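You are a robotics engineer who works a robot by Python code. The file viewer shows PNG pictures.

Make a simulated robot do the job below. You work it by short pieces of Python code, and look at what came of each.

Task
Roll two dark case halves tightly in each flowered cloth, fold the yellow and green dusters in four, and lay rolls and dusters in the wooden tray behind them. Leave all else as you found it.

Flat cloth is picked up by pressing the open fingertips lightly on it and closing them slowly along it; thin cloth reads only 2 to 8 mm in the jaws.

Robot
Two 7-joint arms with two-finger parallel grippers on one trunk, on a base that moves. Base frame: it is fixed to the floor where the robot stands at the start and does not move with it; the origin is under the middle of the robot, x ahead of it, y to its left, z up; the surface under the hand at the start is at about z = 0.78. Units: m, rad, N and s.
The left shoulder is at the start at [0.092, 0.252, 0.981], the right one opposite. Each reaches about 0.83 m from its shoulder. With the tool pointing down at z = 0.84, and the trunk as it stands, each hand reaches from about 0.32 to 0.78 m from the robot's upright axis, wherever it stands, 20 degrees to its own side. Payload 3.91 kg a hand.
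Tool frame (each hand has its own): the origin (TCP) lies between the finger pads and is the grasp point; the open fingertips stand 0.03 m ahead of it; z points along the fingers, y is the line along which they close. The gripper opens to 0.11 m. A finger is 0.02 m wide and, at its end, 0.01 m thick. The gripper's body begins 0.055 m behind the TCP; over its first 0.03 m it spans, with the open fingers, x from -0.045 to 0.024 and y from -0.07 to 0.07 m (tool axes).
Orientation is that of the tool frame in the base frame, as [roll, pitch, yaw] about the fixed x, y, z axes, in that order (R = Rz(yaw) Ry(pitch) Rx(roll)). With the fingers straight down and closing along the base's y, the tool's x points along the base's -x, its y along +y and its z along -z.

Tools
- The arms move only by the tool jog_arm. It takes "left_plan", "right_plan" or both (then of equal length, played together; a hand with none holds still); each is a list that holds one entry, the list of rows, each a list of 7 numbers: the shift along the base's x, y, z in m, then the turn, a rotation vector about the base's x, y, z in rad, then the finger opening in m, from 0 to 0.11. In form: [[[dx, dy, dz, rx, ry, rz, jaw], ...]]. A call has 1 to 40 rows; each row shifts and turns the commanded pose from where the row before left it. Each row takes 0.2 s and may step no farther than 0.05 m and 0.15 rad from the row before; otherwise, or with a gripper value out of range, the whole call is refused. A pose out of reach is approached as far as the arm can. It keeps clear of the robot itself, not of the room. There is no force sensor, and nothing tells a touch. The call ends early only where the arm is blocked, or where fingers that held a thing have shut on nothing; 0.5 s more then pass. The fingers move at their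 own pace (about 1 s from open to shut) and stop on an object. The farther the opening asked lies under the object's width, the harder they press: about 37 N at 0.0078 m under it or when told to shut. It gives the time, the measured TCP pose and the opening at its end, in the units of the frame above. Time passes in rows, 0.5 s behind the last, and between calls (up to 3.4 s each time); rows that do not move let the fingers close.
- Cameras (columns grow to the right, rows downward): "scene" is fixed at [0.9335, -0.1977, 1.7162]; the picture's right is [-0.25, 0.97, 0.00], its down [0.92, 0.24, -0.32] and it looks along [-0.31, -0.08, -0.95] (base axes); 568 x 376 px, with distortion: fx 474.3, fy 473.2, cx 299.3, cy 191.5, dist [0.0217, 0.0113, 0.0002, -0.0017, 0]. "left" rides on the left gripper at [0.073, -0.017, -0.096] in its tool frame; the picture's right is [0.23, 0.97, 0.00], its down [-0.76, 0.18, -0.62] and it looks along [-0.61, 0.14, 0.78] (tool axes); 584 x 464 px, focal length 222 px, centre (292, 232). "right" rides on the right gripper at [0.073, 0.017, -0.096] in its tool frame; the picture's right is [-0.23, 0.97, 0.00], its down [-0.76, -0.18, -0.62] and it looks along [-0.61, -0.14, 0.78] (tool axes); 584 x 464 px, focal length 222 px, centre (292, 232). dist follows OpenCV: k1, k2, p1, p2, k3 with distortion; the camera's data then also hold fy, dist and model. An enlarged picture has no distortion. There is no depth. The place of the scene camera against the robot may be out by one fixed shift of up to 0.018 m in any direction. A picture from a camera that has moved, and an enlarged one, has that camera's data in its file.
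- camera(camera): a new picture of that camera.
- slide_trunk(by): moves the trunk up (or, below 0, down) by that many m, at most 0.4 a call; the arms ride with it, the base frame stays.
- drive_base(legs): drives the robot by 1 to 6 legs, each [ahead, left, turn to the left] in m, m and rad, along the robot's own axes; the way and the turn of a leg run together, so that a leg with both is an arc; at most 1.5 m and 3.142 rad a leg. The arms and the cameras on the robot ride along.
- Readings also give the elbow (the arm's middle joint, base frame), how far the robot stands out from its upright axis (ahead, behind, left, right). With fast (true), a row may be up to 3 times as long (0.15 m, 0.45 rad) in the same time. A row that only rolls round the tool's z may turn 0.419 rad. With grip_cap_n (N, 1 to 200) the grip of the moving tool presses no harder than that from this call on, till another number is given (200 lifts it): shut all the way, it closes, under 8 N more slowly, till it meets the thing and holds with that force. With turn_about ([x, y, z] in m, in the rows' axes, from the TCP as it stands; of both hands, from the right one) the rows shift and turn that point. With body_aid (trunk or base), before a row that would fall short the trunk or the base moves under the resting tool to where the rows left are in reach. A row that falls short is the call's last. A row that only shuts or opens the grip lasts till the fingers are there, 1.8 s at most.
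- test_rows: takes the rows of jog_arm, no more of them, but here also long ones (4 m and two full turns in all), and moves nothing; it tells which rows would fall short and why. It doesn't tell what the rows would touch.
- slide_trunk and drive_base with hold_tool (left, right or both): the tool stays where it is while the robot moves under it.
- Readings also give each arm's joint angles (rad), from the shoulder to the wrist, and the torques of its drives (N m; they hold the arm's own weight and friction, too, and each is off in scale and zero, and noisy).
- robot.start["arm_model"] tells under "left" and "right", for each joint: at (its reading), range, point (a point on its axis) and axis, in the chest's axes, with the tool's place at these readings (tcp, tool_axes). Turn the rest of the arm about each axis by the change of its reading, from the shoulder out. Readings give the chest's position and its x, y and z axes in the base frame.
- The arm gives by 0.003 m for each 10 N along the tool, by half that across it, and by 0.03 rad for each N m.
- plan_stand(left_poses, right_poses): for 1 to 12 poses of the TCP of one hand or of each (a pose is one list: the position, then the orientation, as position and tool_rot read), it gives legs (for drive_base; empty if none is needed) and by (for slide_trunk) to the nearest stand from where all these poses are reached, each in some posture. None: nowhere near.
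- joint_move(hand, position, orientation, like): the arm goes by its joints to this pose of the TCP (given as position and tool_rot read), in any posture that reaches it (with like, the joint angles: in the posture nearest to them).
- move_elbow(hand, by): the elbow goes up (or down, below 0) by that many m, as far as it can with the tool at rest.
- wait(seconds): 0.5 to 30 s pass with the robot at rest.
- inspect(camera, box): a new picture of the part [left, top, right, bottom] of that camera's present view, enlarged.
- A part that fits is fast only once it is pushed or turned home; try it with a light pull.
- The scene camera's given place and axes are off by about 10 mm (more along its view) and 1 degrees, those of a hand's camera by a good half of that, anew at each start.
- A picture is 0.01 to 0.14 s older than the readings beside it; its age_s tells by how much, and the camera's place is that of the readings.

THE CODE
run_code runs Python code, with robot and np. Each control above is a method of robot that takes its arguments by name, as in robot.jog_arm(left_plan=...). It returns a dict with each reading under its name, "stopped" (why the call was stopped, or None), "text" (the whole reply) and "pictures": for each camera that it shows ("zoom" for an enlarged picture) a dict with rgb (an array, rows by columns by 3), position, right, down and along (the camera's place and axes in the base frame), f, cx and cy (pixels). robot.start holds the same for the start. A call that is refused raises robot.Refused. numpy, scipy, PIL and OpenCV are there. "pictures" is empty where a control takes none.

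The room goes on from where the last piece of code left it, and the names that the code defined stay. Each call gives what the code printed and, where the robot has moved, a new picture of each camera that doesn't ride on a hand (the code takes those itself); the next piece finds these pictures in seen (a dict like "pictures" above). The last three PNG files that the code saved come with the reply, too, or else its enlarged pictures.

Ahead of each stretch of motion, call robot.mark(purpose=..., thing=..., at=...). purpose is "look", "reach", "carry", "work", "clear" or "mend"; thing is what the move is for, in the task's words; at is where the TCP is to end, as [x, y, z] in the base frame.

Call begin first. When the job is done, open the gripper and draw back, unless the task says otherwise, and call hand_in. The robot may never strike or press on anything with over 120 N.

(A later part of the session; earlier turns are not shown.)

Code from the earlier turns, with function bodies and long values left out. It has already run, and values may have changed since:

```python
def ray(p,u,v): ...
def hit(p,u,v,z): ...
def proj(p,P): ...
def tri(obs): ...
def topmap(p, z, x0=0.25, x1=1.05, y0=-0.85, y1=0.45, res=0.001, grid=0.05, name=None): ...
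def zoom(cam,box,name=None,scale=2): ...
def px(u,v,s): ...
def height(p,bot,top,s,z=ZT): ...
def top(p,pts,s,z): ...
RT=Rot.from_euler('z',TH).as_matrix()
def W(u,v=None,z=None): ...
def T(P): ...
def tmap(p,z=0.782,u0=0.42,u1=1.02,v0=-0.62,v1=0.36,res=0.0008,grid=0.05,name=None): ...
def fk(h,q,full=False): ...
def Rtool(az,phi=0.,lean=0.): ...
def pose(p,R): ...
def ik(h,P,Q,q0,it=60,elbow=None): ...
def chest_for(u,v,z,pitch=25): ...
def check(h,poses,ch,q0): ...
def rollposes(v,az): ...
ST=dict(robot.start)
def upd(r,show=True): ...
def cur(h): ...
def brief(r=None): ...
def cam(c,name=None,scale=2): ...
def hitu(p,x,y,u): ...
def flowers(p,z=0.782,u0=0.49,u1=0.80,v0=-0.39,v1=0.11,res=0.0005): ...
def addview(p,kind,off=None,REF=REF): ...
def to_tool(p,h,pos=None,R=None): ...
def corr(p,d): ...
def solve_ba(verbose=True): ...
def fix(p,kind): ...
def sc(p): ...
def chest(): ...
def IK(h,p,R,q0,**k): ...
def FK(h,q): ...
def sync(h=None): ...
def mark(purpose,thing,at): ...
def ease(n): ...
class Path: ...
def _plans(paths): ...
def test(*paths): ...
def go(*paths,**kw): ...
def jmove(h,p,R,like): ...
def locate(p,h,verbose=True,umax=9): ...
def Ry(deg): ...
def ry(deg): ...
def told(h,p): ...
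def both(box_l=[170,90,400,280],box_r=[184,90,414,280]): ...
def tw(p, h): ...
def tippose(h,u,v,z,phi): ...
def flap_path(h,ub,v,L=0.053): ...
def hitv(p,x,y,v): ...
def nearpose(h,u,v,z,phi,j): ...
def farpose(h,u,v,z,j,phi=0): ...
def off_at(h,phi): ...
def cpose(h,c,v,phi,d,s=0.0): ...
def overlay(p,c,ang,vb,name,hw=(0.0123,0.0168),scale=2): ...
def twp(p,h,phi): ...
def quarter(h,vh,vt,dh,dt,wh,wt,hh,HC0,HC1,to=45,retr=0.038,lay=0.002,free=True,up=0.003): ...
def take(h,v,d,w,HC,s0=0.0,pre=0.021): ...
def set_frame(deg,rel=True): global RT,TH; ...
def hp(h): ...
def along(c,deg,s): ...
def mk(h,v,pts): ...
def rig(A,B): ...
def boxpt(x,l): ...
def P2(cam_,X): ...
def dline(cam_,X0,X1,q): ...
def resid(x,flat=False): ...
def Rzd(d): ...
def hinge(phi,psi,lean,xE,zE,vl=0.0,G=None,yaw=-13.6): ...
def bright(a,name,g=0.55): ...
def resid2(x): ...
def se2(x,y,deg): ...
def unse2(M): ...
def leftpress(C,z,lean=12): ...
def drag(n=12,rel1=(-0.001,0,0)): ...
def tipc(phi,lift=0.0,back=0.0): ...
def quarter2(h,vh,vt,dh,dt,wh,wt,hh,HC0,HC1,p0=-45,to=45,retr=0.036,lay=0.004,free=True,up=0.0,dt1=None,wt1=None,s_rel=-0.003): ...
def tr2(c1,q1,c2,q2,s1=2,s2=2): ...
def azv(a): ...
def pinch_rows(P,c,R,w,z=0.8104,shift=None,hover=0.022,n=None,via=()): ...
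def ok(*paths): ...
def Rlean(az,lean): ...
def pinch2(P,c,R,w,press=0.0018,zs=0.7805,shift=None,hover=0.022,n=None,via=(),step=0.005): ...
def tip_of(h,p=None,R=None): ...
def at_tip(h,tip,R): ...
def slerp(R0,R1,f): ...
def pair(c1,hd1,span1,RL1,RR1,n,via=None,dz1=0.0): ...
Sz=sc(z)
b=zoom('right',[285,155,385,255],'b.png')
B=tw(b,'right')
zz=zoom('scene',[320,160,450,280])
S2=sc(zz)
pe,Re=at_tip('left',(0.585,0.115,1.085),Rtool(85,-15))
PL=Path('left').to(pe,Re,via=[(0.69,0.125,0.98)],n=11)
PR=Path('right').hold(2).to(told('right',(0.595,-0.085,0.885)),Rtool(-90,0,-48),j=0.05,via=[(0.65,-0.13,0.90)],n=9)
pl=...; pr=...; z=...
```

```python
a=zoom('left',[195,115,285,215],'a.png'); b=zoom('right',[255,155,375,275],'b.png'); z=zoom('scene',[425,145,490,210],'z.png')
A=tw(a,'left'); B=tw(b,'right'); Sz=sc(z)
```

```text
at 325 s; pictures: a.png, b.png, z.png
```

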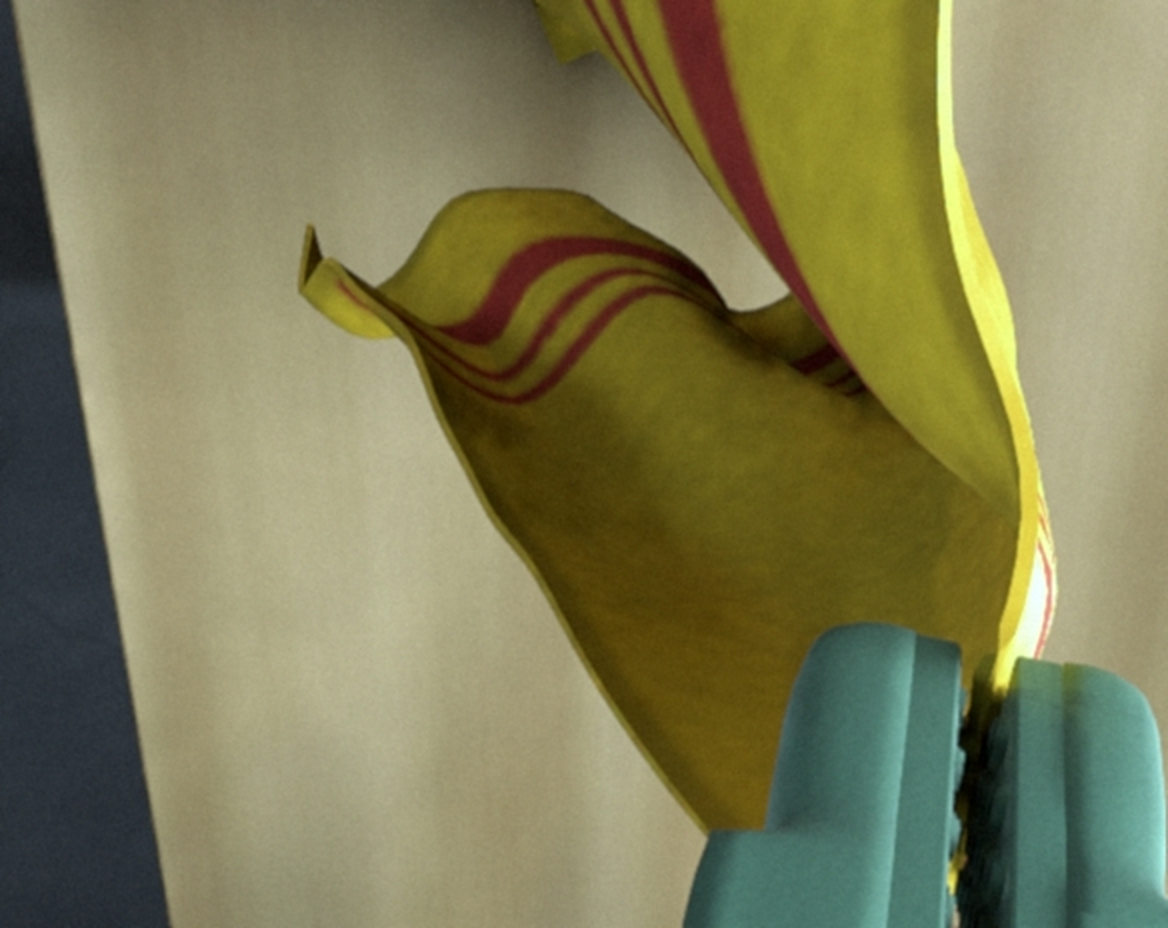

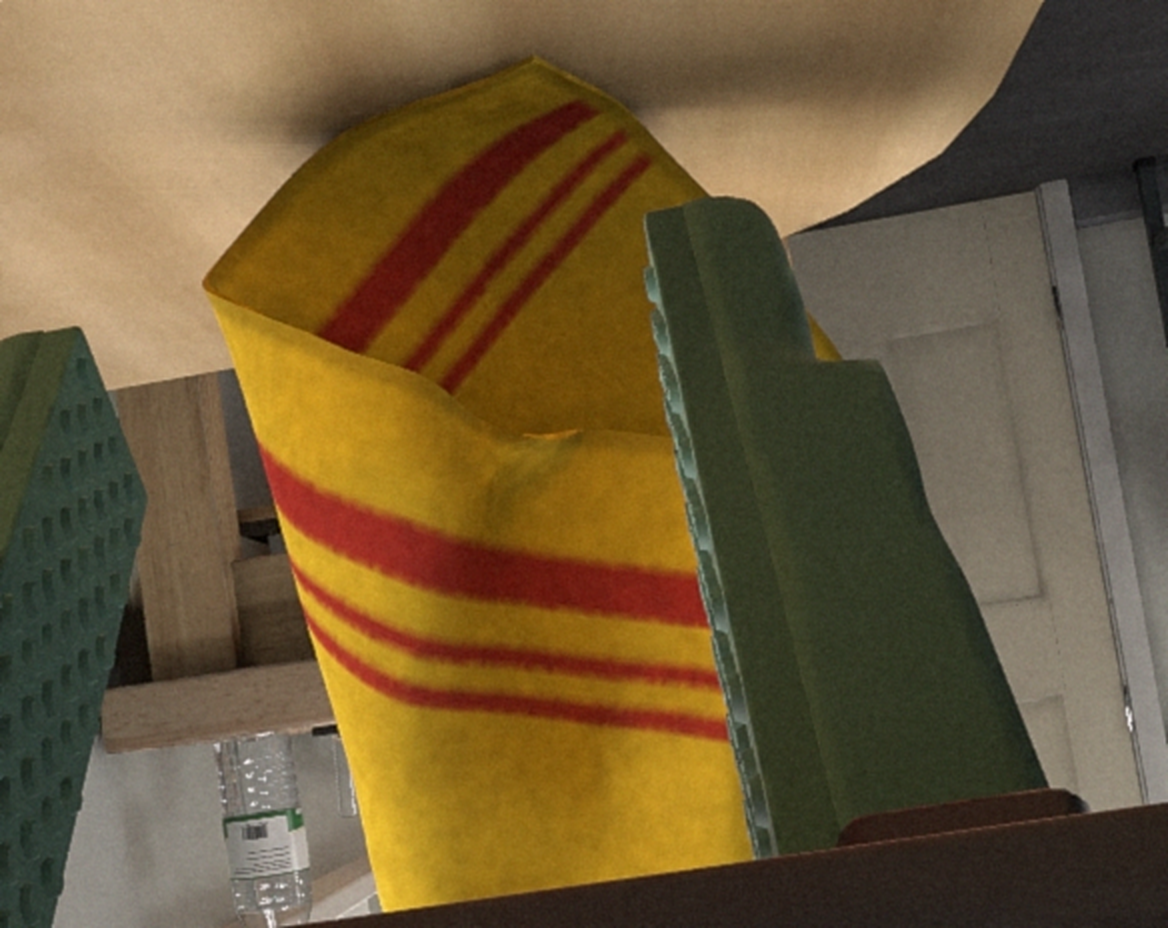

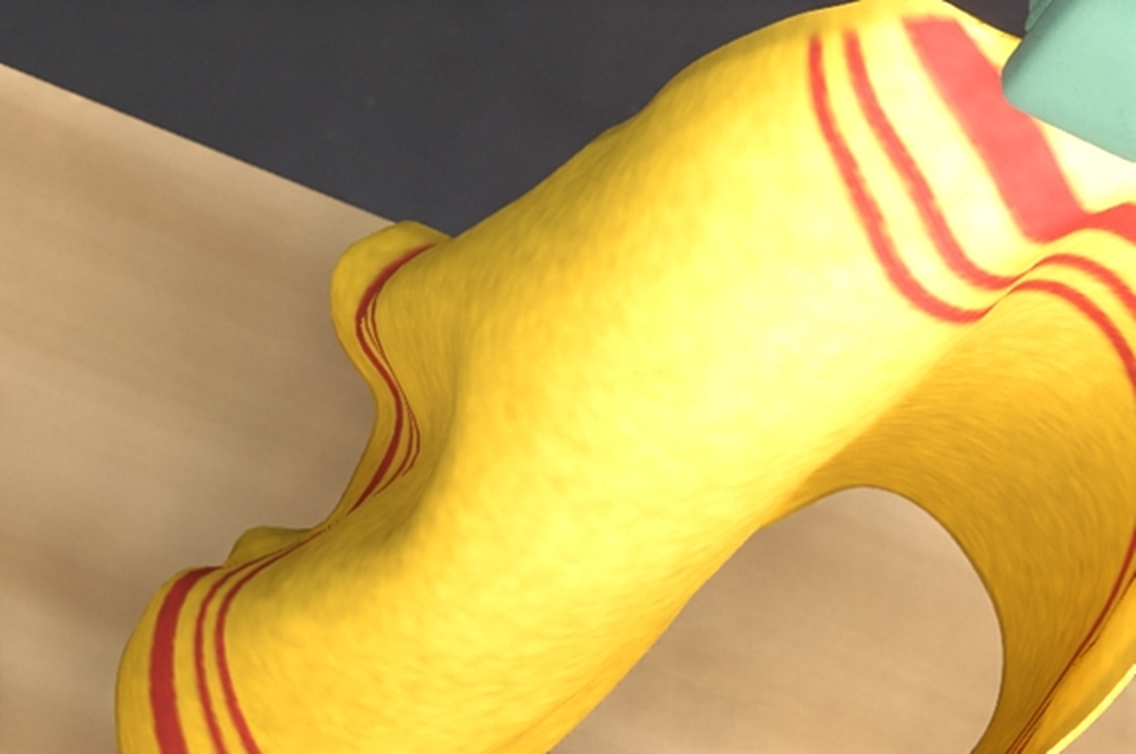

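```python
Bp=tw(pr,'right')
print('corner crease',tr2(A,(302,288),Sz,(405,222)))
print('corner',tr2(A,(302,288),Bp,(712,408)), tr2(Sz,(405,222),Bp,(712,408)))
print('tip',tr2(A,(310,226),Sz,(440,232)))
print('thick stripe end',tr2(A,(342,282),Sz,(432,246)))
print('bump',tr2(A,(385,338),Sz,(333,285)))
print('D',tr2(A,(565,62),B,(535,57)))
Ap=tw(pl,'left'); zz=zoom('scene',[350,90,560,290]); S2=sc(zz)
print('C',tr2(Ap,(578,140),S2,(720,531)))
for q in [(400,325),(440,410),(490,510),(540,580)]:
    print(q,[np.round(T(hit(A,*px(*q,2),z_)),3) for z_ in (0.88,0.90,0.93,0.96)])
```

```text
corner crease (array([0.5349, 0.0718, 0.8686]), [0.0019, 0.0019])
corner (array([0.5334, 0.0682, 0.855 ]), [0.0024, 0.0024]) (array([0.5287, 0.0725, 0.8553]), [0.0018, 0.0018])
tip (array([0.5354, 0.0792, 0.8677]), [0.004, 0.004])
thick stripe end (array([0.5411, 0.0759, 0.8769]), [0.0018, 0.0018])
bump (array([0.5474, 0.0641, 0.8647]), [0.0006, 0.0006])
D (array([0.5815, 0.0879, 0.7852]), [0.0016, 0.0016])
C (array([0.6356, 0.1755, 0.8896]), [0.0007, 0.0007])
(400, 325) [array([0.55 , 0.072, 0.88 ]), array([0.55 , 0.079, 0.9  ]), array([0.55, 0.09, 0.93]), array([0.55 , 0.101, 0.96 ])]
(440, 410) [array([0.555, 0.059, 0.88 ]), array([0.555, 0.067, 0.9  ]), array([0.554, 0.079, 0.93 ]), array([0.554, 0.091, 0.96 ])]
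(490, 510) [array([0.562, 0.043, 0.88 ]), array([0.561, 0.052, 0.9  ]), array([0.56 , 0.065, 0.93 ]), array([0.559, 0.079, 0.96 ])]
(540, 580) [array([0.57, 0.03, 0.88]), array([0.568, 0.04 , 0.9  ]), array([0.567, 0.055, 0.93 ]), array([0.565, 0.069, 0.96 ])]
at 325 s; pictures: 502_zoom.png
```

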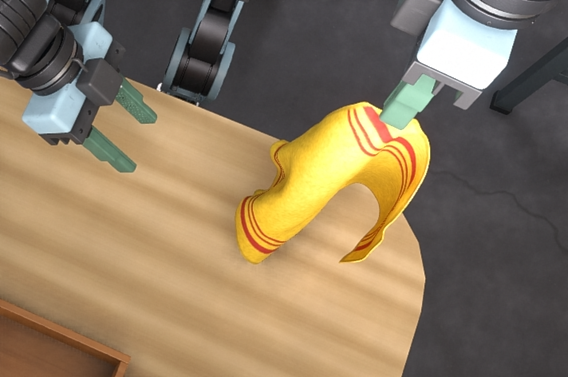

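```python
Rg=Rlean(-135,62); zt=(RT.T@Rg)[:,2]; Q=np.array([0.537,0.072,0.870]); print(zt)
pg=told('right',Q-0.008*zt)
print(IK('right',pg,Rg,ST['right_joint angles']))
PR=Path('right').to(pg-0.045*zt,Rg,j=0.05,via=[(0.52,-0.03,0.895)])
PT=Path('right'); PT.pts=list(PR.pts); PT.p,PT.R,PT.j=PR.p,PR.R,PR.j; PT.to(pg,n=3)
if ok(PT):
    mark('reach','yellow duster',PR.p)
    r=go(PR)
    b=zoom('right',[200,120,400,290],'b.png'); a=zoom('left',[165,115,285,235],'a.png'); z=zoom('scene',[395,125,490,210],'z.png')
    A=tw(a,'left'); B=tw(b,'right'); Sz=sc(z)
```

```text
[ 0.6243  0.6243 -0.4695]
(array([ 0.8397, -0.0504, -1.3755,  1.7958, -0.2641, -1.0816,  0.7924]), 0.0, 0.35, array([ 0.3793, -0.3459,  0.8867]))
t 326.6 stopped None
  left [0.5799 0.1137 1.1145] z [ 0.26  0.   -0.97] x [0.09 1.   0.03] jaw 0.0022 q [ 2.51  1.07 -1.77  2.28  1.71 -1.52 -0.46]
  right [0.5002 0.0431 0.8936] z [ 0.62  0.62 -0.47] x [-0.34 -0.33 -0.88] jaw 0.0489 q [ 0.85  0.02 -1.42  1.98 -0.27 -1.21  0.82]
at 327 s; pictures: scene, b.png, a.png, z.png
```

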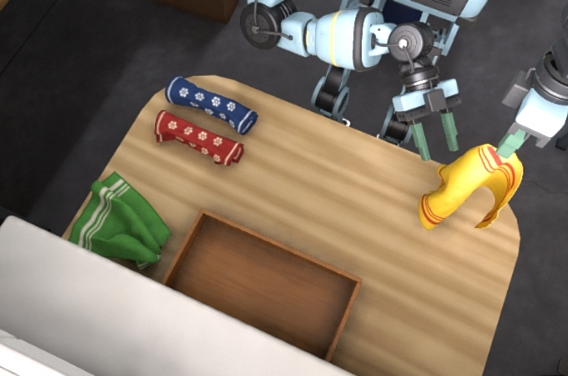

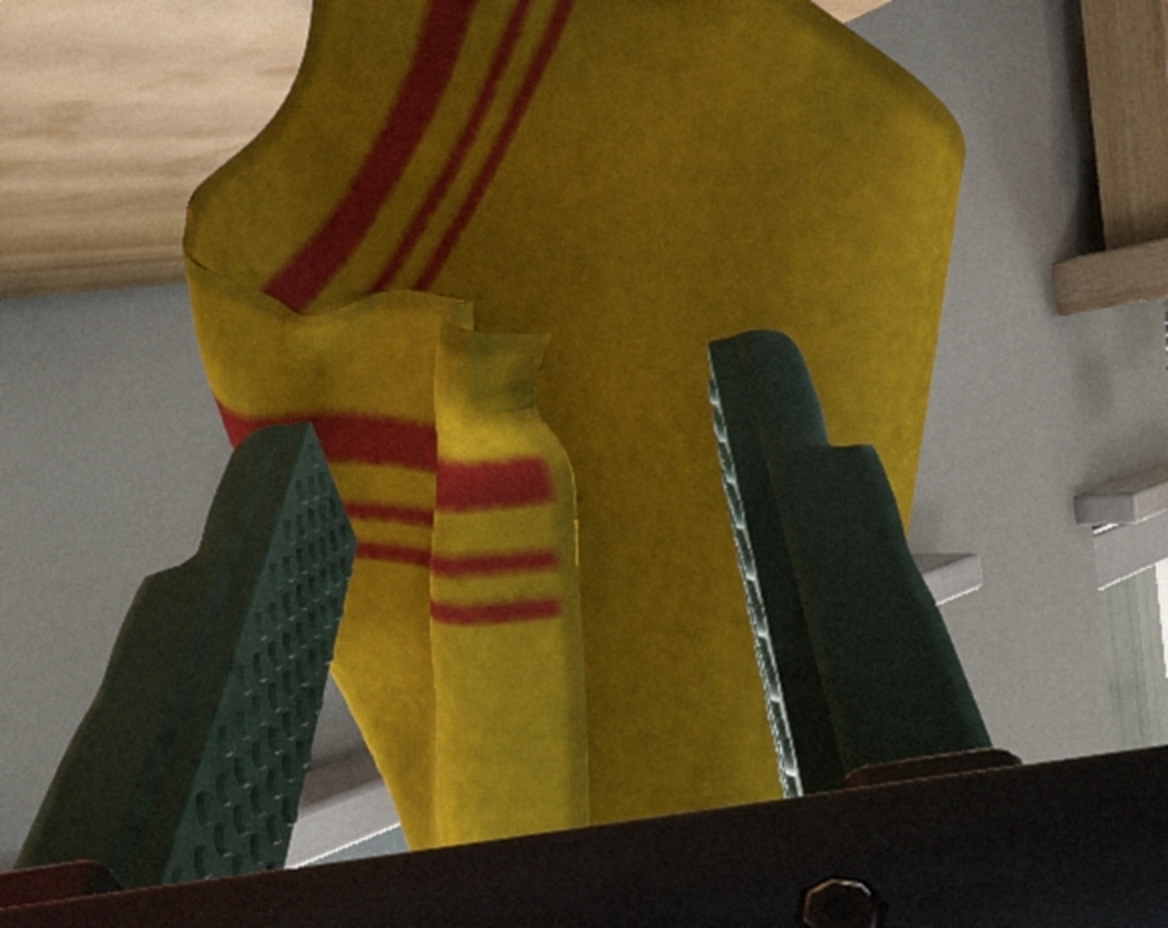

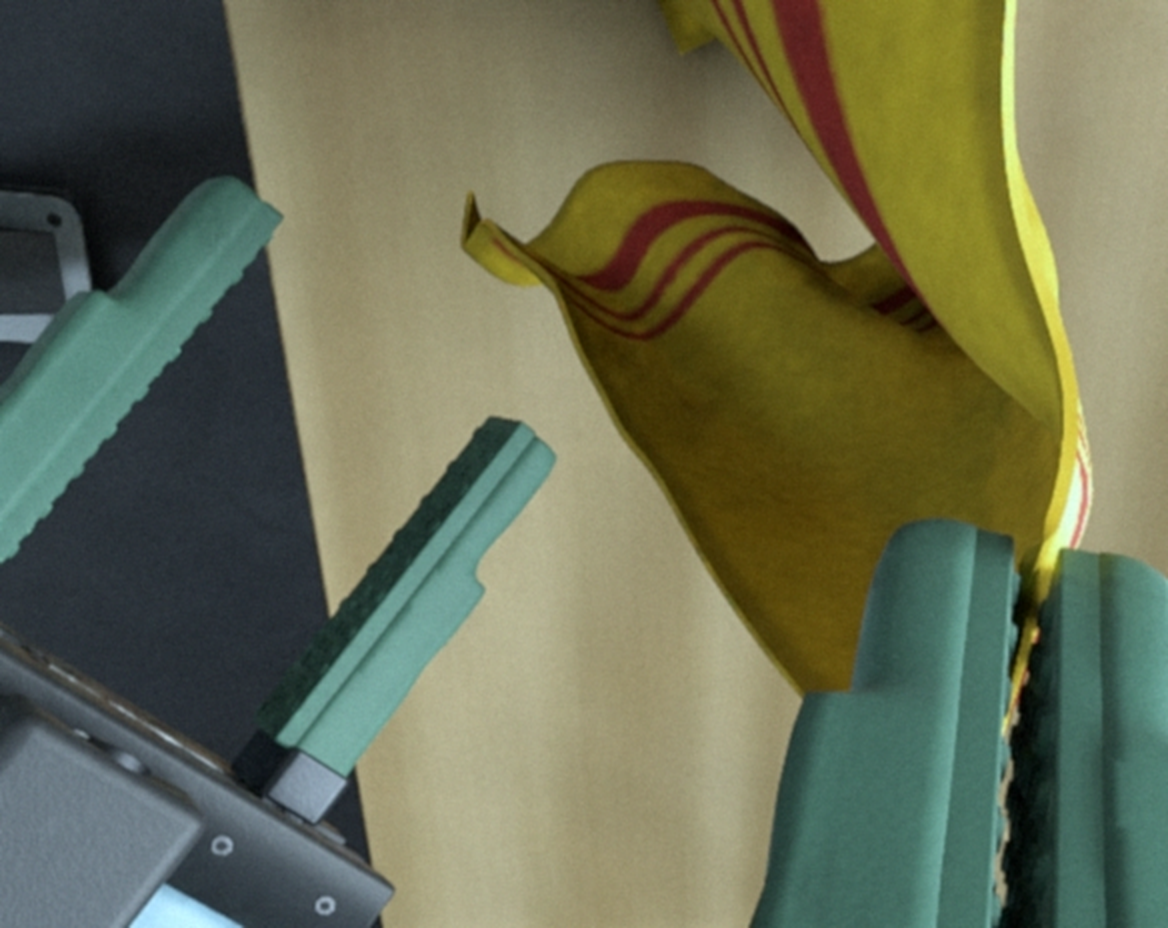

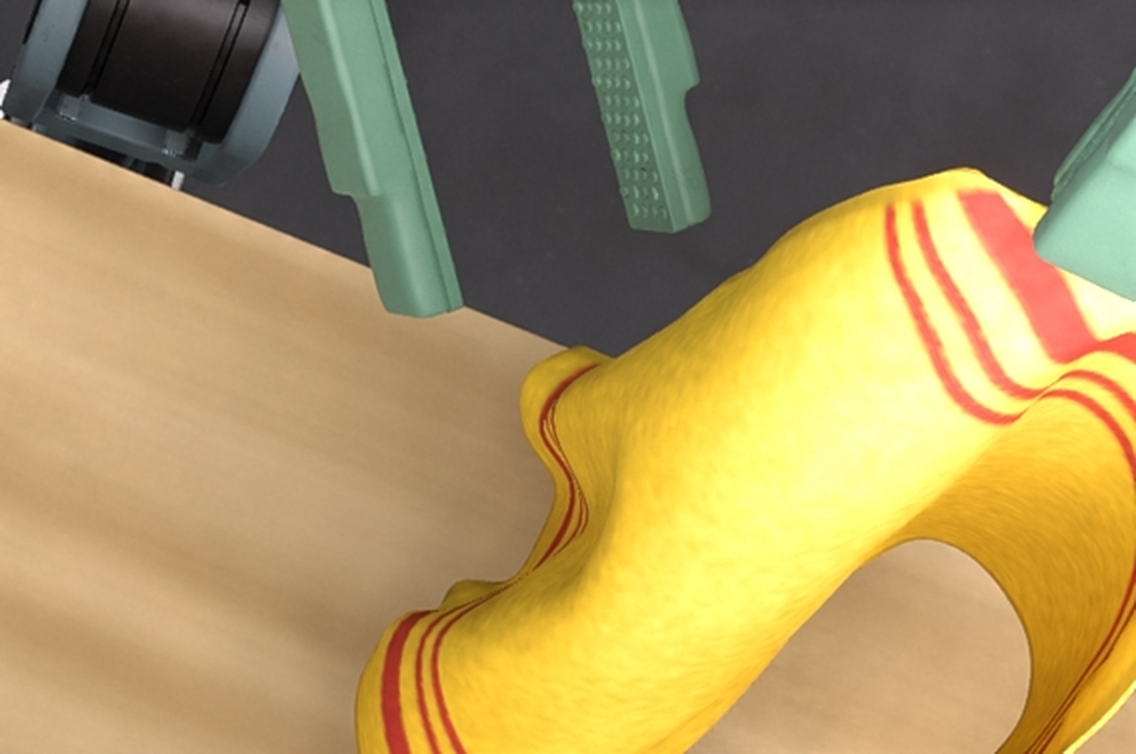

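```python
print('tip',tr2(B,(550,335),A,(470,192)),'stripe end',tr2(B,(550,480),A,(495,242)),tr2(B,(550,480),Sz,(600,365)),'crease',tr2(B,(440,325),Sz,(520,400)))
for az in (-160,-152,-145):
    Rg=Rlean(az,62); zt=(RT.T@Rg)[:,2]; Q=np.array([0.537,0.072,0.869])
    pg=told('right',Q-0.006*zt)
    PR=Path('right').to(pg,Rg,j=0.046,via=[pg-0.03*zt],rs=(0,0.7),n=5).hold(1)
    for k,j in enumerate((0.036,0.026,0.016,0.008)): PR.add(pg-0.001*(k+1)*zt,j=j)
    PR.jaw(0.0).hold(1)
    if ok(PR): print('az',az); break
```

```text
tip (array([0.5384, 0.0806, 0.8671]), [0.0009, 0.0009]) stripe end (array([0.5424, 0.0788, 0.8877]), [0.001, 0.001]) (array([0.5427, 0.0755, 0.8871]), [0.002, 0.002]) crease (array([0.5464, 0.0652, 0.8627]), [0.0011, 0.0011])
step too long right 0.012621645171211622 0.1575782981800595
az -152
at 327 s; pictures: scene
```

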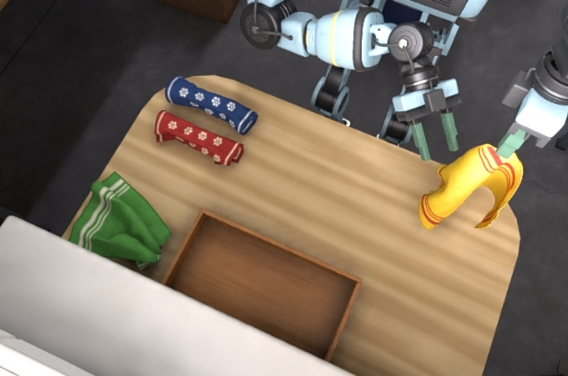

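```python
Rg=Rlean(-155,62); zt=(RT.T@Rg)[:,2]; Q=np.array([0.542,0.071,0.8755])
pg=told('right',Q-0.0125*zt)
PR=Path('right').to(pg,Rg,j=0.046,via=[pg-0.03*zt],rs=(0,0.75),n=5).hold(1)
for k,j in enumerate((0.036,0.026,0.016,0.008)): PR.add(pg-0.0008*(k+1)*zt,j=j)
PR.jaw(0.0).hold(1)
if ok(PR):
    mark('reach','yellow duster',PR.p)
    r=go(PR,grip_cap_n=24)
    b=zoom('right',[200,120,400,290],'b.png'); a=zoom('left',[165,115,285,235],'a.png')
```

```text
t 330.8 stopped None
  left [0.5799 0.1138 1.1144] z [ 0.26  0.   -0.97] x [0.09 1.   0.03] jaw 0.0022 q [ 2.51  1.07 -1.77  2.28  1.71 -1.52 -0.46]
  right [0.5252 0.0692 0.881 ] z [ 0.8   0.38 -0.47] x [-0.42 -0.2  -0.88] jaw 0.0021 q [ 0.79 -0.19 -1.43  1.71 -0.55 -1.38  1.04]
at 331 s; pictures: scene, b.png, a.png
```

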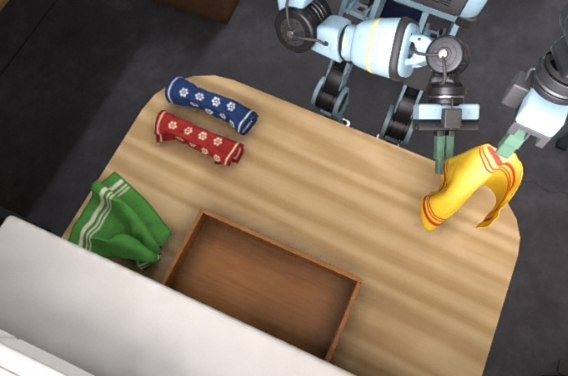

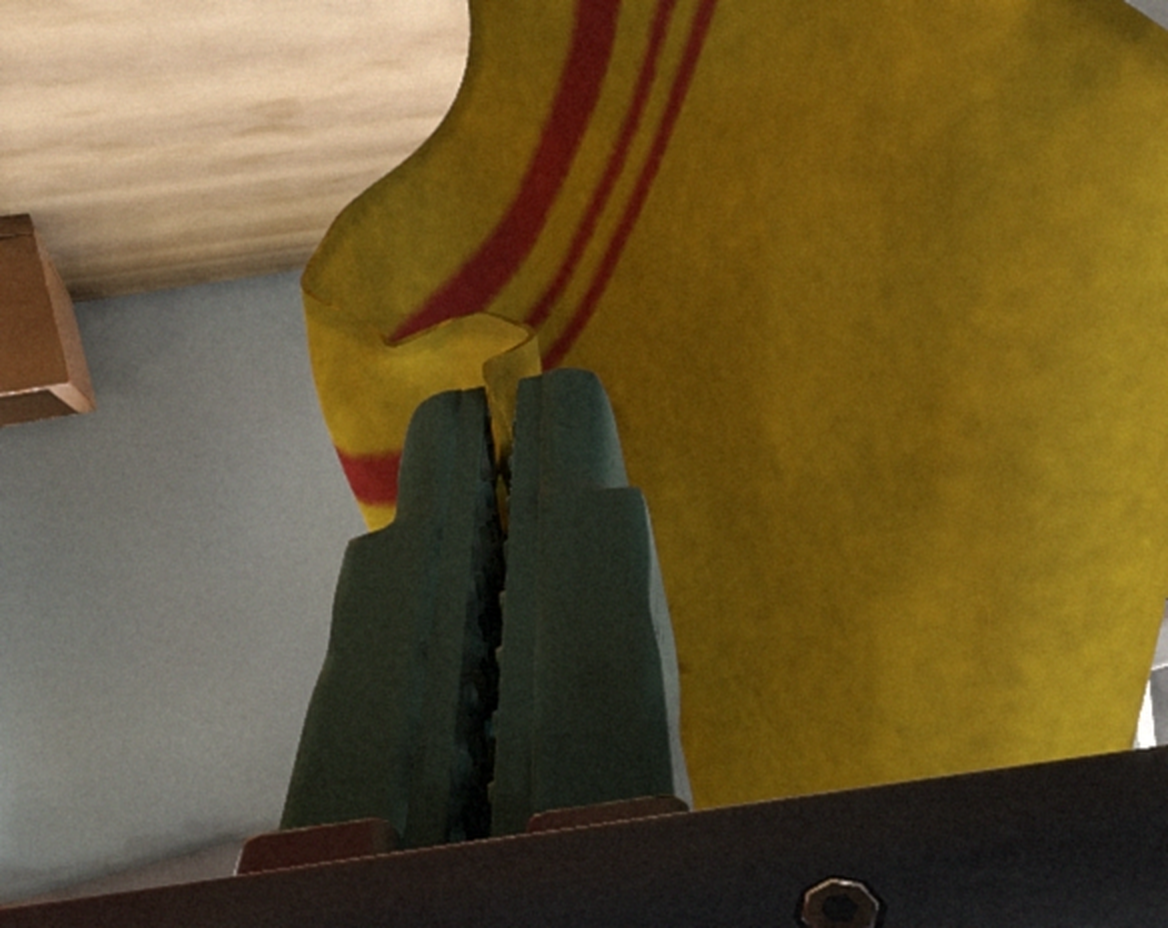

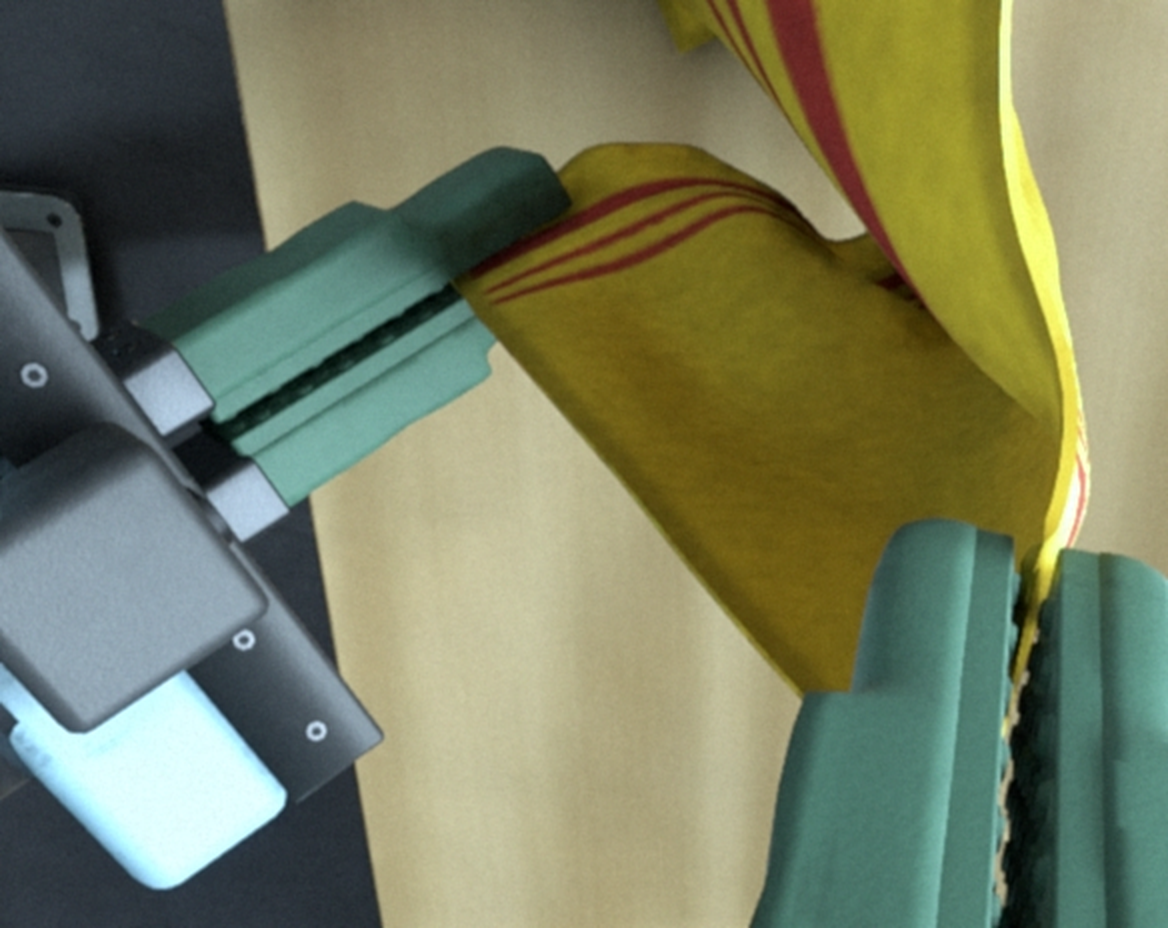

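```python
tl,trr=tip_of('left'),tip_of('right'); d0=tl-trr; sp0=np.linalg.norm(d0); print(tl,trr,sp0)
def spread(tl1,span,RL1,RR1,n,viaL):
    tl,trr=tip_of('left'),tip_of('right'); d0=tl-trr; sp0=np.linalg.norm(d0); e0=d0/sp0; e1=np.array([0,1.,0])
    om=np.arccos(e0@e1); PL,PR=Path('left'),Path('right'); RL0,RR0=PL.R,PR.R; tl1=np.array(tl1,float); v1,v2=[np.array(x,float) for x in viaL]
    for f in ease(n):
        p=(1-f)**3*tl+3*f*(1-f)**2*v1+3*f*f*(1-f)*v2+f**3*tl1; g=min(1,f*1.15)
        e=(np.sin((1-g)*om)*e0+np.sin(g*om)*e1)/np.sin(om); sp=sp0+(span-sp0)*f-0.004*np.sin(np.pi*f)
        PL.add(*at_tip('left',p,slerp(RL0,RL1,f))); PR.add(*at_tip('right',p-e*sp,slerp(RR0,RR1,f)))
    return PL,PR
PL,PR=spread((0.452,0.140,0.985),0.221,Rlean(58,0),Rlean(-90,0),16,[(0.57,0.13,1.09),(0.455,0.14,1.07)])
print(ok(PL,PR)); print(IK('left',PL.p,PL.R,ST['left_joint angles']),IK('right',PR.p,PR.R,ST['right_joint angles']))
print([ (k,ST[k]) for k in ST if 'out' in k or 'stand' in k])
```

```text
[0.585 0.115 1.085] [0.5534 0.0763 0.8688] 0.22189859784332513
left hand would fall short: row 11, 12, 13, 14 (row 11: joint 4 at its end (1 is at the shoulder); short by 0.016 m and 0.035 rad; the last pose is in reach with the trunk moved by -0.15 m; with body_aid the robot looks for a place from which the rows are in reach)
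False
(array([ 1.9486,  1.3218, -1.444 ,  2.5133,  1.6725, -1.6324, -0.8306]), 0.0598, 0.0, array([0.3429, 0.4273, 1.1835])) (array([ 2.1387,  0.0048, -1.6241,  2.05  ,  1.7093, -1.4413,  0.4563]), 0.0, 0.41, array([ 0.5565, -0.3645,  1.2393]))
[('stands out', [0.44, 0.28, 0.6, 0.32]), ("left joints allow a turn about the tool's z of", [2.443, -3.491]), ("right joints allow a turn about the tool's z of", [0.0, -2.618]), ('left hand out of reach, approached as far as the arm can', 'row 4 (row 4: the arm is stretched; short by 0.007 m and 0.0 rad)')]
at 331 s; pictures: scene
```

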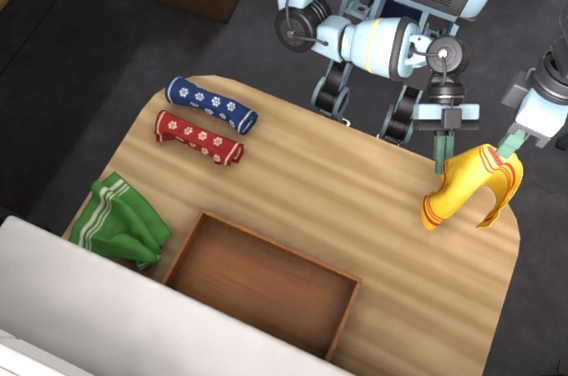

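```python
PL,PR=spread((0.452,0.140,0.982),0.221,Rtool(58,22),Rtool(-90,8),16,[(0.57,0.13,1.09),(0.46,0.14,1.06)])
if ok(PL,PR):
    mark('work','yellow duster',PR.p)
    r=go(PL,PR)
    z=zoom('scene',[340,40,560,230],'z.png'); pr=cam('right','r.png'); pl=cam('left','l.png')
```

```text
t 334.5 stopped None
  left [0.4653 0.1384 1.0096] z [-0.37 -0.   -0.93] x [ 0.49  0.85 -0.2 ] jaw 0.0022 q [ 2.27  1.16 -1.9   2.34  1.98 -1.61 -0.99]
  right [ 0.4516 -0.0768  1.0106] z [-0.14  0.01 -0.99] x [-0. -1. -0.] jaw 0.002 q [ 1.69 -0.01 -1.31  1.98  1.56 -1.86  0.4 ]
at 335 s; pictures: scene, z.png, r.png, l.png
```

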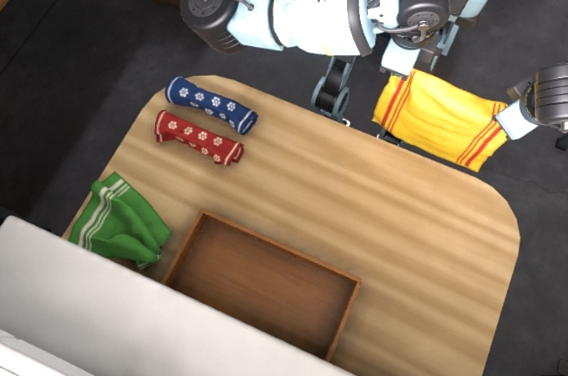

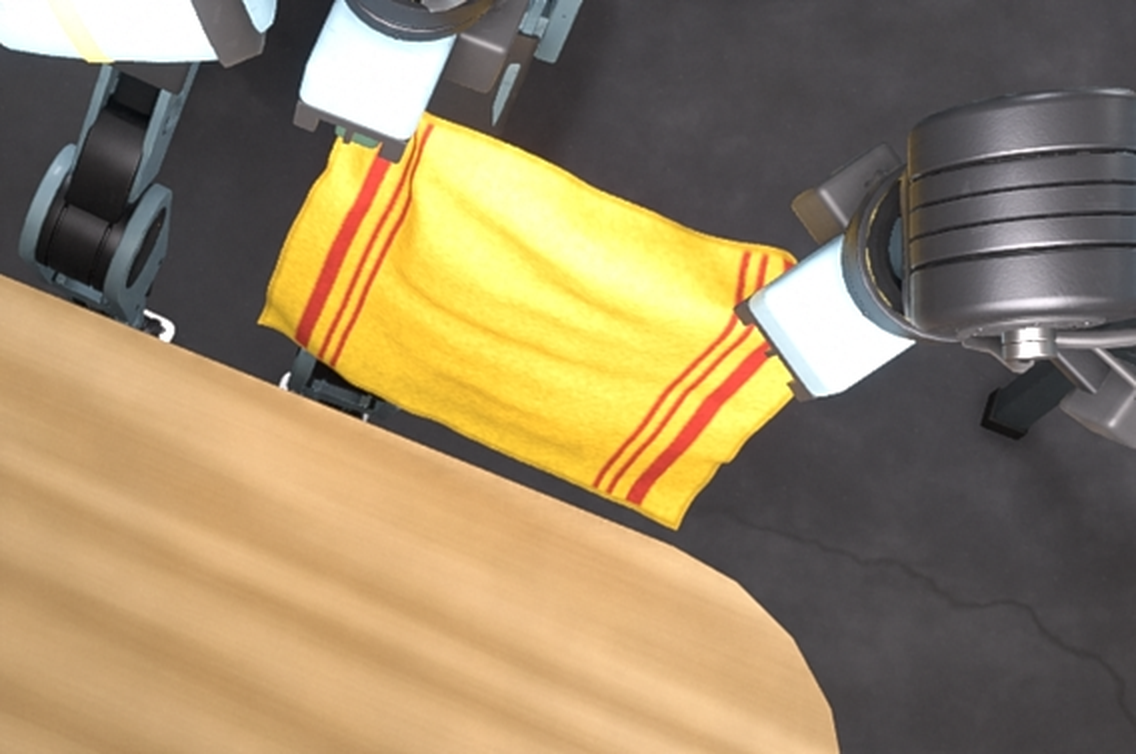

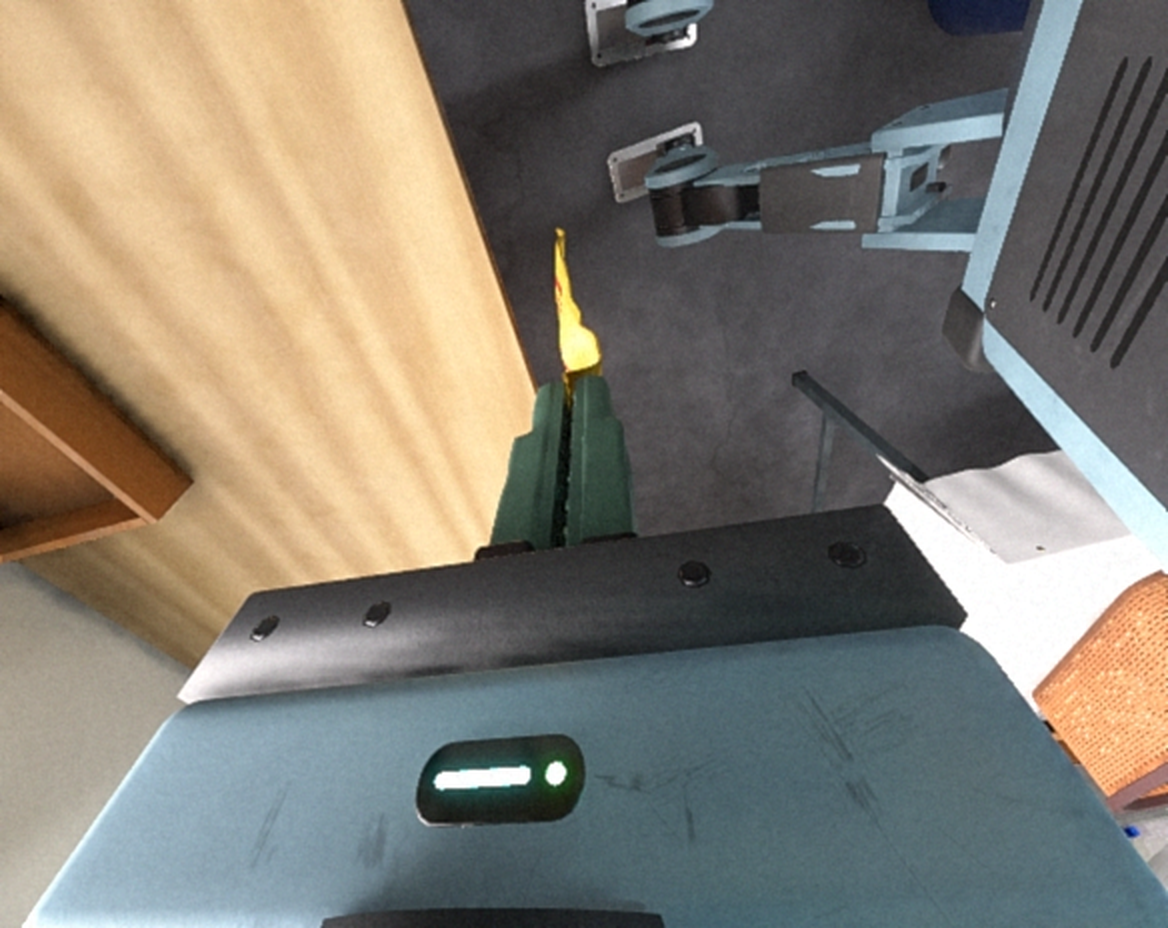

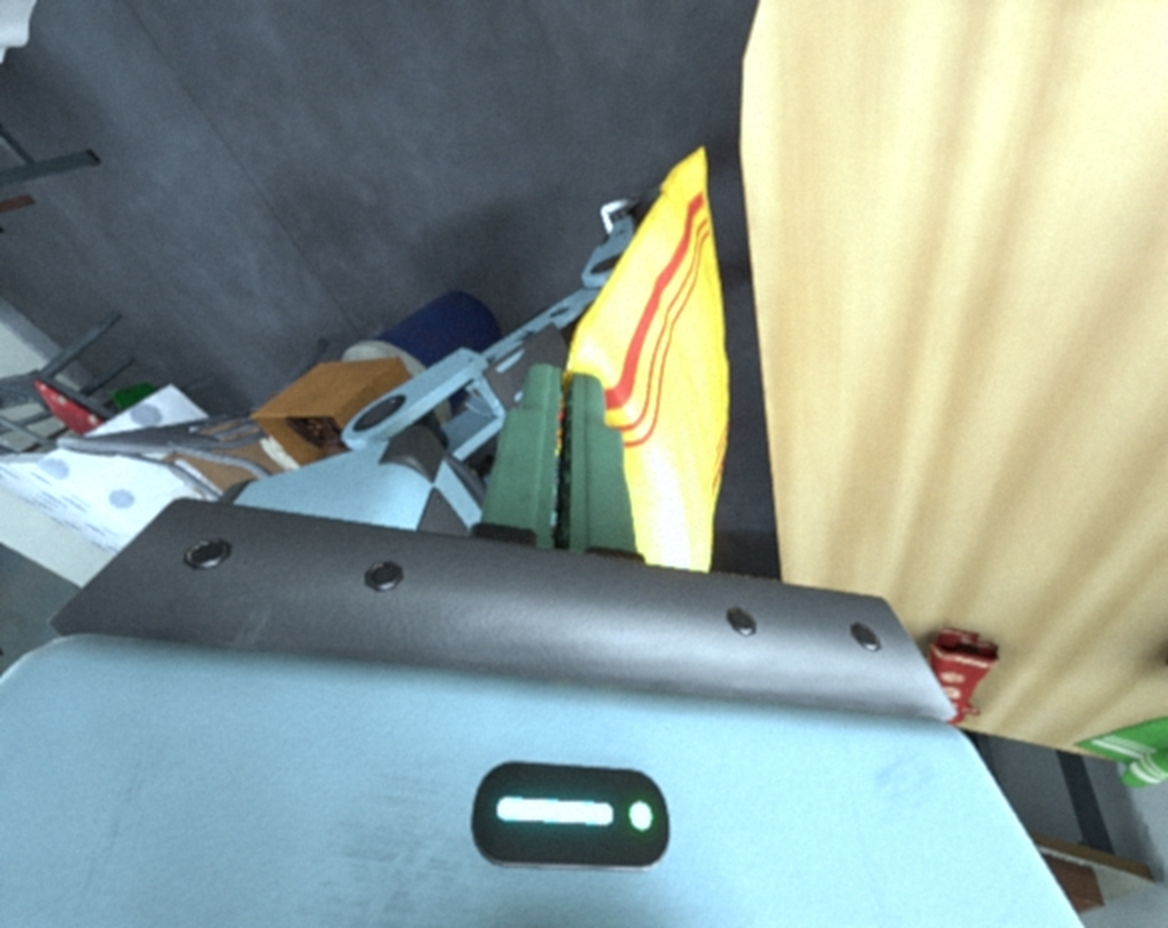

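```python
Sz=sc(z); Ap=tw(pl,'left'); Bp=tw(pr,'right')
print('C',tr2(Ap,(703,147),Sz,(678,529)),'D',tr2(Bp,(560,229),Sz,(258,322)))
```

```text
C (array([0.4622, 0.1632, 0.7455]), [0.0, 0.0]) D (array([ 0.4355, -0.0923,  0.7408]), [0.0027, 0.0027])
at 335 s; pictures: none, as the robot has not moved
```

```python
def sweep(pts,vl,vr,RL1,RR1,n,du=0.0):
    """tips follow a smooth curve through (u,z) points"""
    from scipy.interpolate import CubicSpline
    tl,trr=tip_of('left'),tip_of('right'); c0=(tl+trr)/2; P=np.array([(c0[0],c0[2])]+list(pts),float)
    s=np.r_[0,np.cumsum(np.linalg.norm(np.diff(P,axis=0),axis=1))]; cs=CubicSpline(s,P,bc_type='natural')
    PL,PR=Path('left'),Path('right'); RL0,RR0=PL.R,PR.R; d0=tl-trr
    for f in ease(n):
        u_,z_=cs(f*s[-1]); dd=d0[0]+(du-d0[0])*f; dz=d0[2]*(1-f)
        PL.add(*at_tip('left',(u_+dd/2,tl[1]+(vl-tl[1])*f,z_+dz/2),slerp(RL0,RL1,f)))
        PR.add(*at_tip('right',(u_-dd/2,trr[1]+(vr-trr[1])*f,z_-dz/2),slerp(RR0,RR1,f)))
    return PL,PR
PL,PR=sweep([(0.53,0.957),(0.605,0.925),(0.682,0.888)],0.142,-0.079,Rtool(58,5),Rtool(-90,-3),11)
if ok(PL,PR):
    mark('work','yellow duster',PR.p)
    r=go(PL,PR)
    z=zoom('scene',[320,120,540,310],'z.png'); pr=cam('right','r.png'); pl=cam('left','l.png')
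```

```text
t 338.8 stopped None
  left [0.6878 0.1406 0.9176] z [-0.08 -0.   -1.  ] x [ 0.53  0.85 -0.04] jaw 0.0022 q [ 2.05  0.82 -1.92  1.65  1.67 -1.34 -1.33]
  right [ 0.6769 -0.0742  0.9161] z [ 0.05  0.   -1.  ] x [-0. -1. -0.] jaw 0.002 q [ 1.75 -0.   -1.52  1.3   1.31 -1.54 -0.28]
at 339 s; pictures: scene, z.png, r.png, l.png
```

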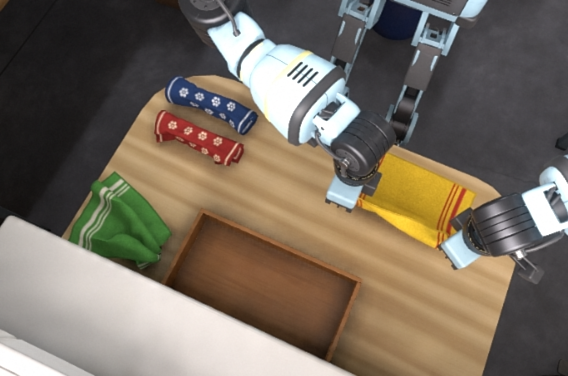

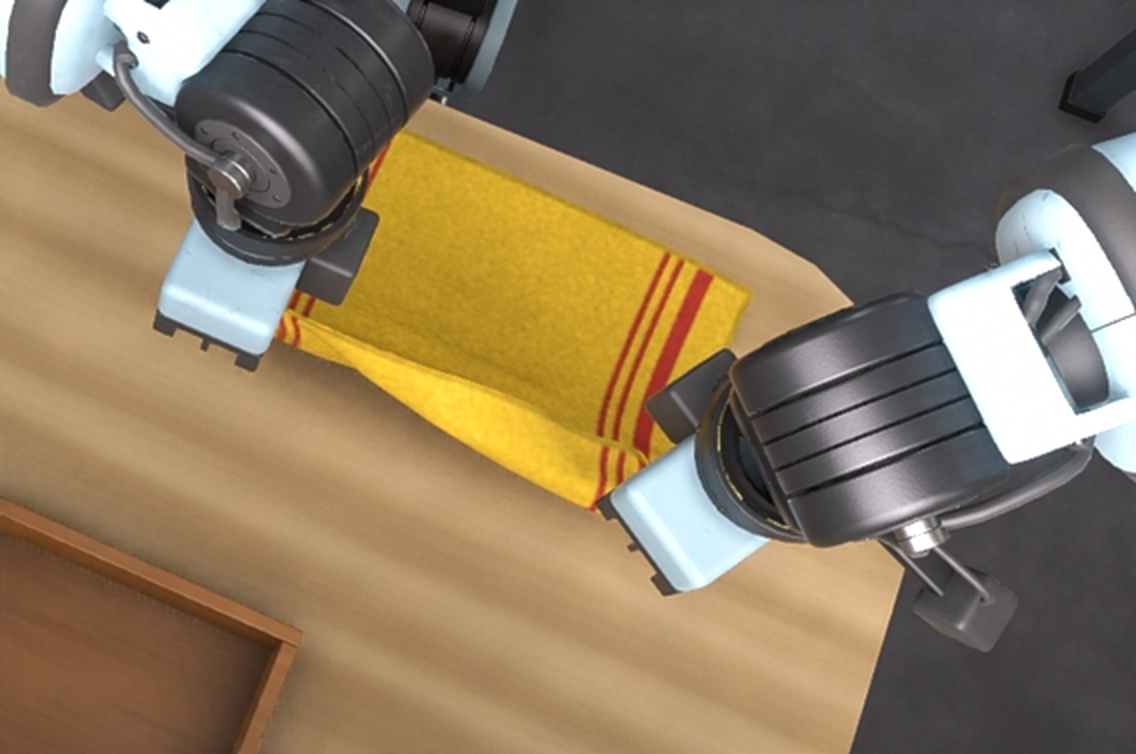

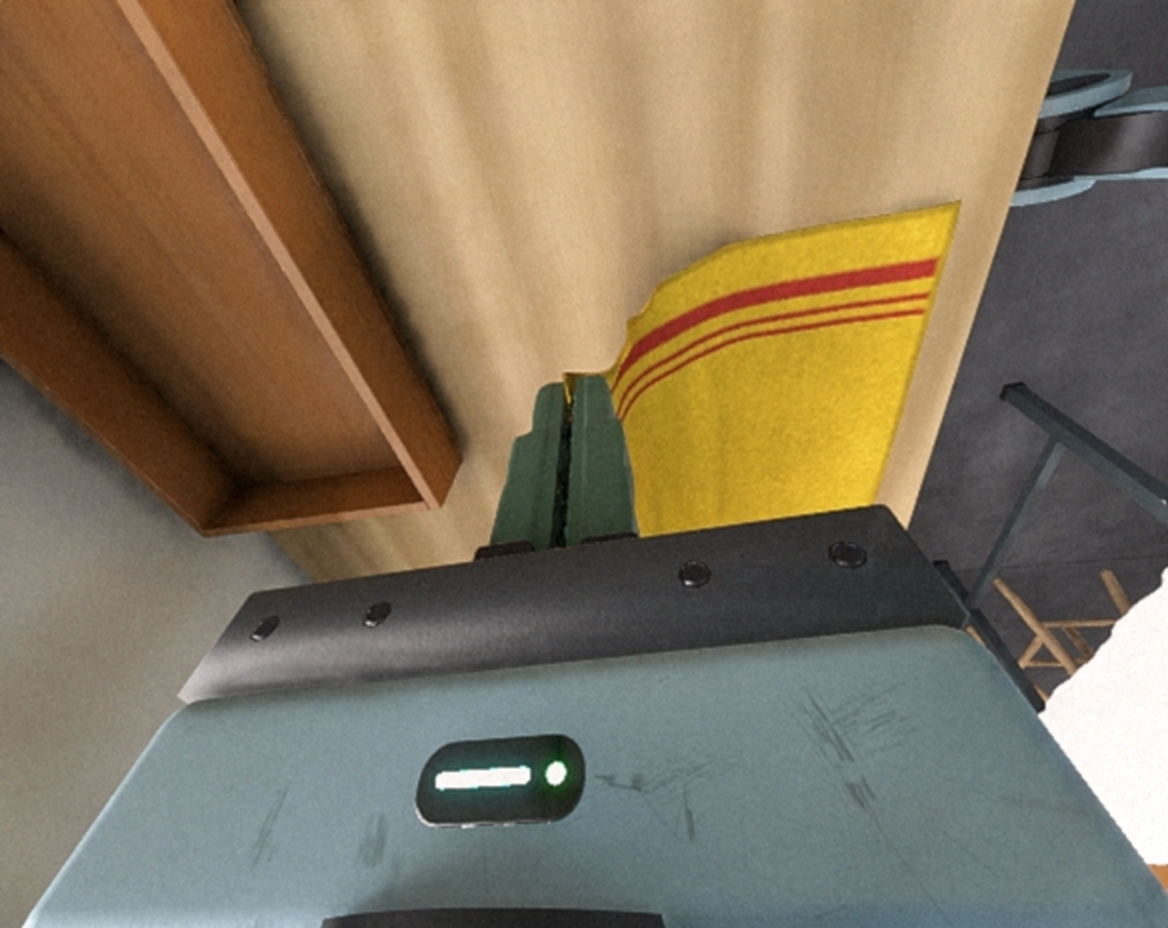

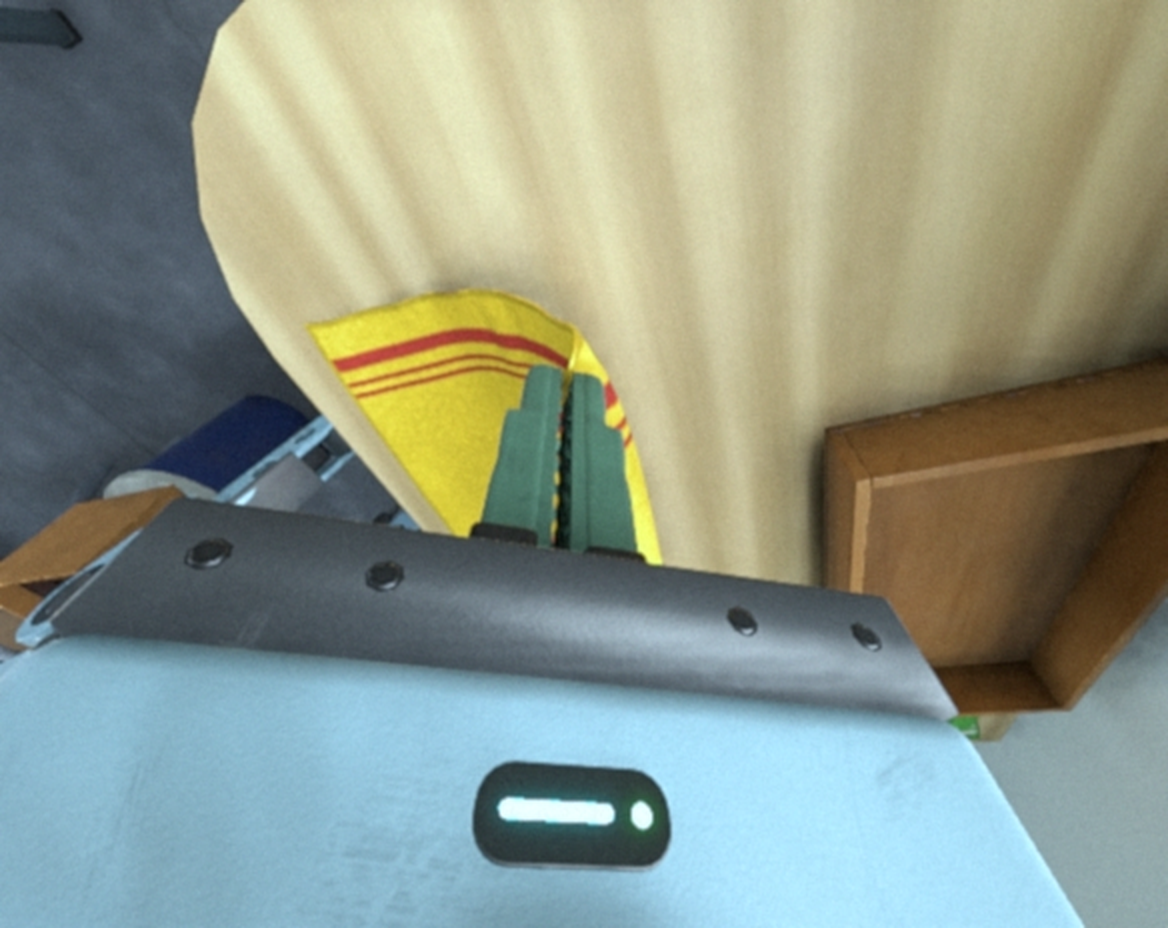

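```python
Sz=sc(z); Ap=tw(pl,'left'); Bp=tw(pr,'right')
print('C',np.round(T(top(Ap,[(307,325)],2,0.7815)),4),np.round(T(top(Sz,[(752,293),(403,127)],2,0.7815)),4),'D',np.round(T(top(Bp,[(960,201),(725,246)],2,0.7815)),4))
a=zoom('left',[230,130,340,240],'a.png'); b=zoom('right',[240,130,350,240],'b.png')
```

```text
C [[0.5264 0.1701 0.7815]] [[ 0.5249  0.1665  0.7815]
 [ 0.5115 -0.034   0.7815]] D [[ 0.5135 -0.0854  0.7815]
 [ 0.6142 -0.088   0.7815]]
at 339 s; pictures: a.png, b.png
```

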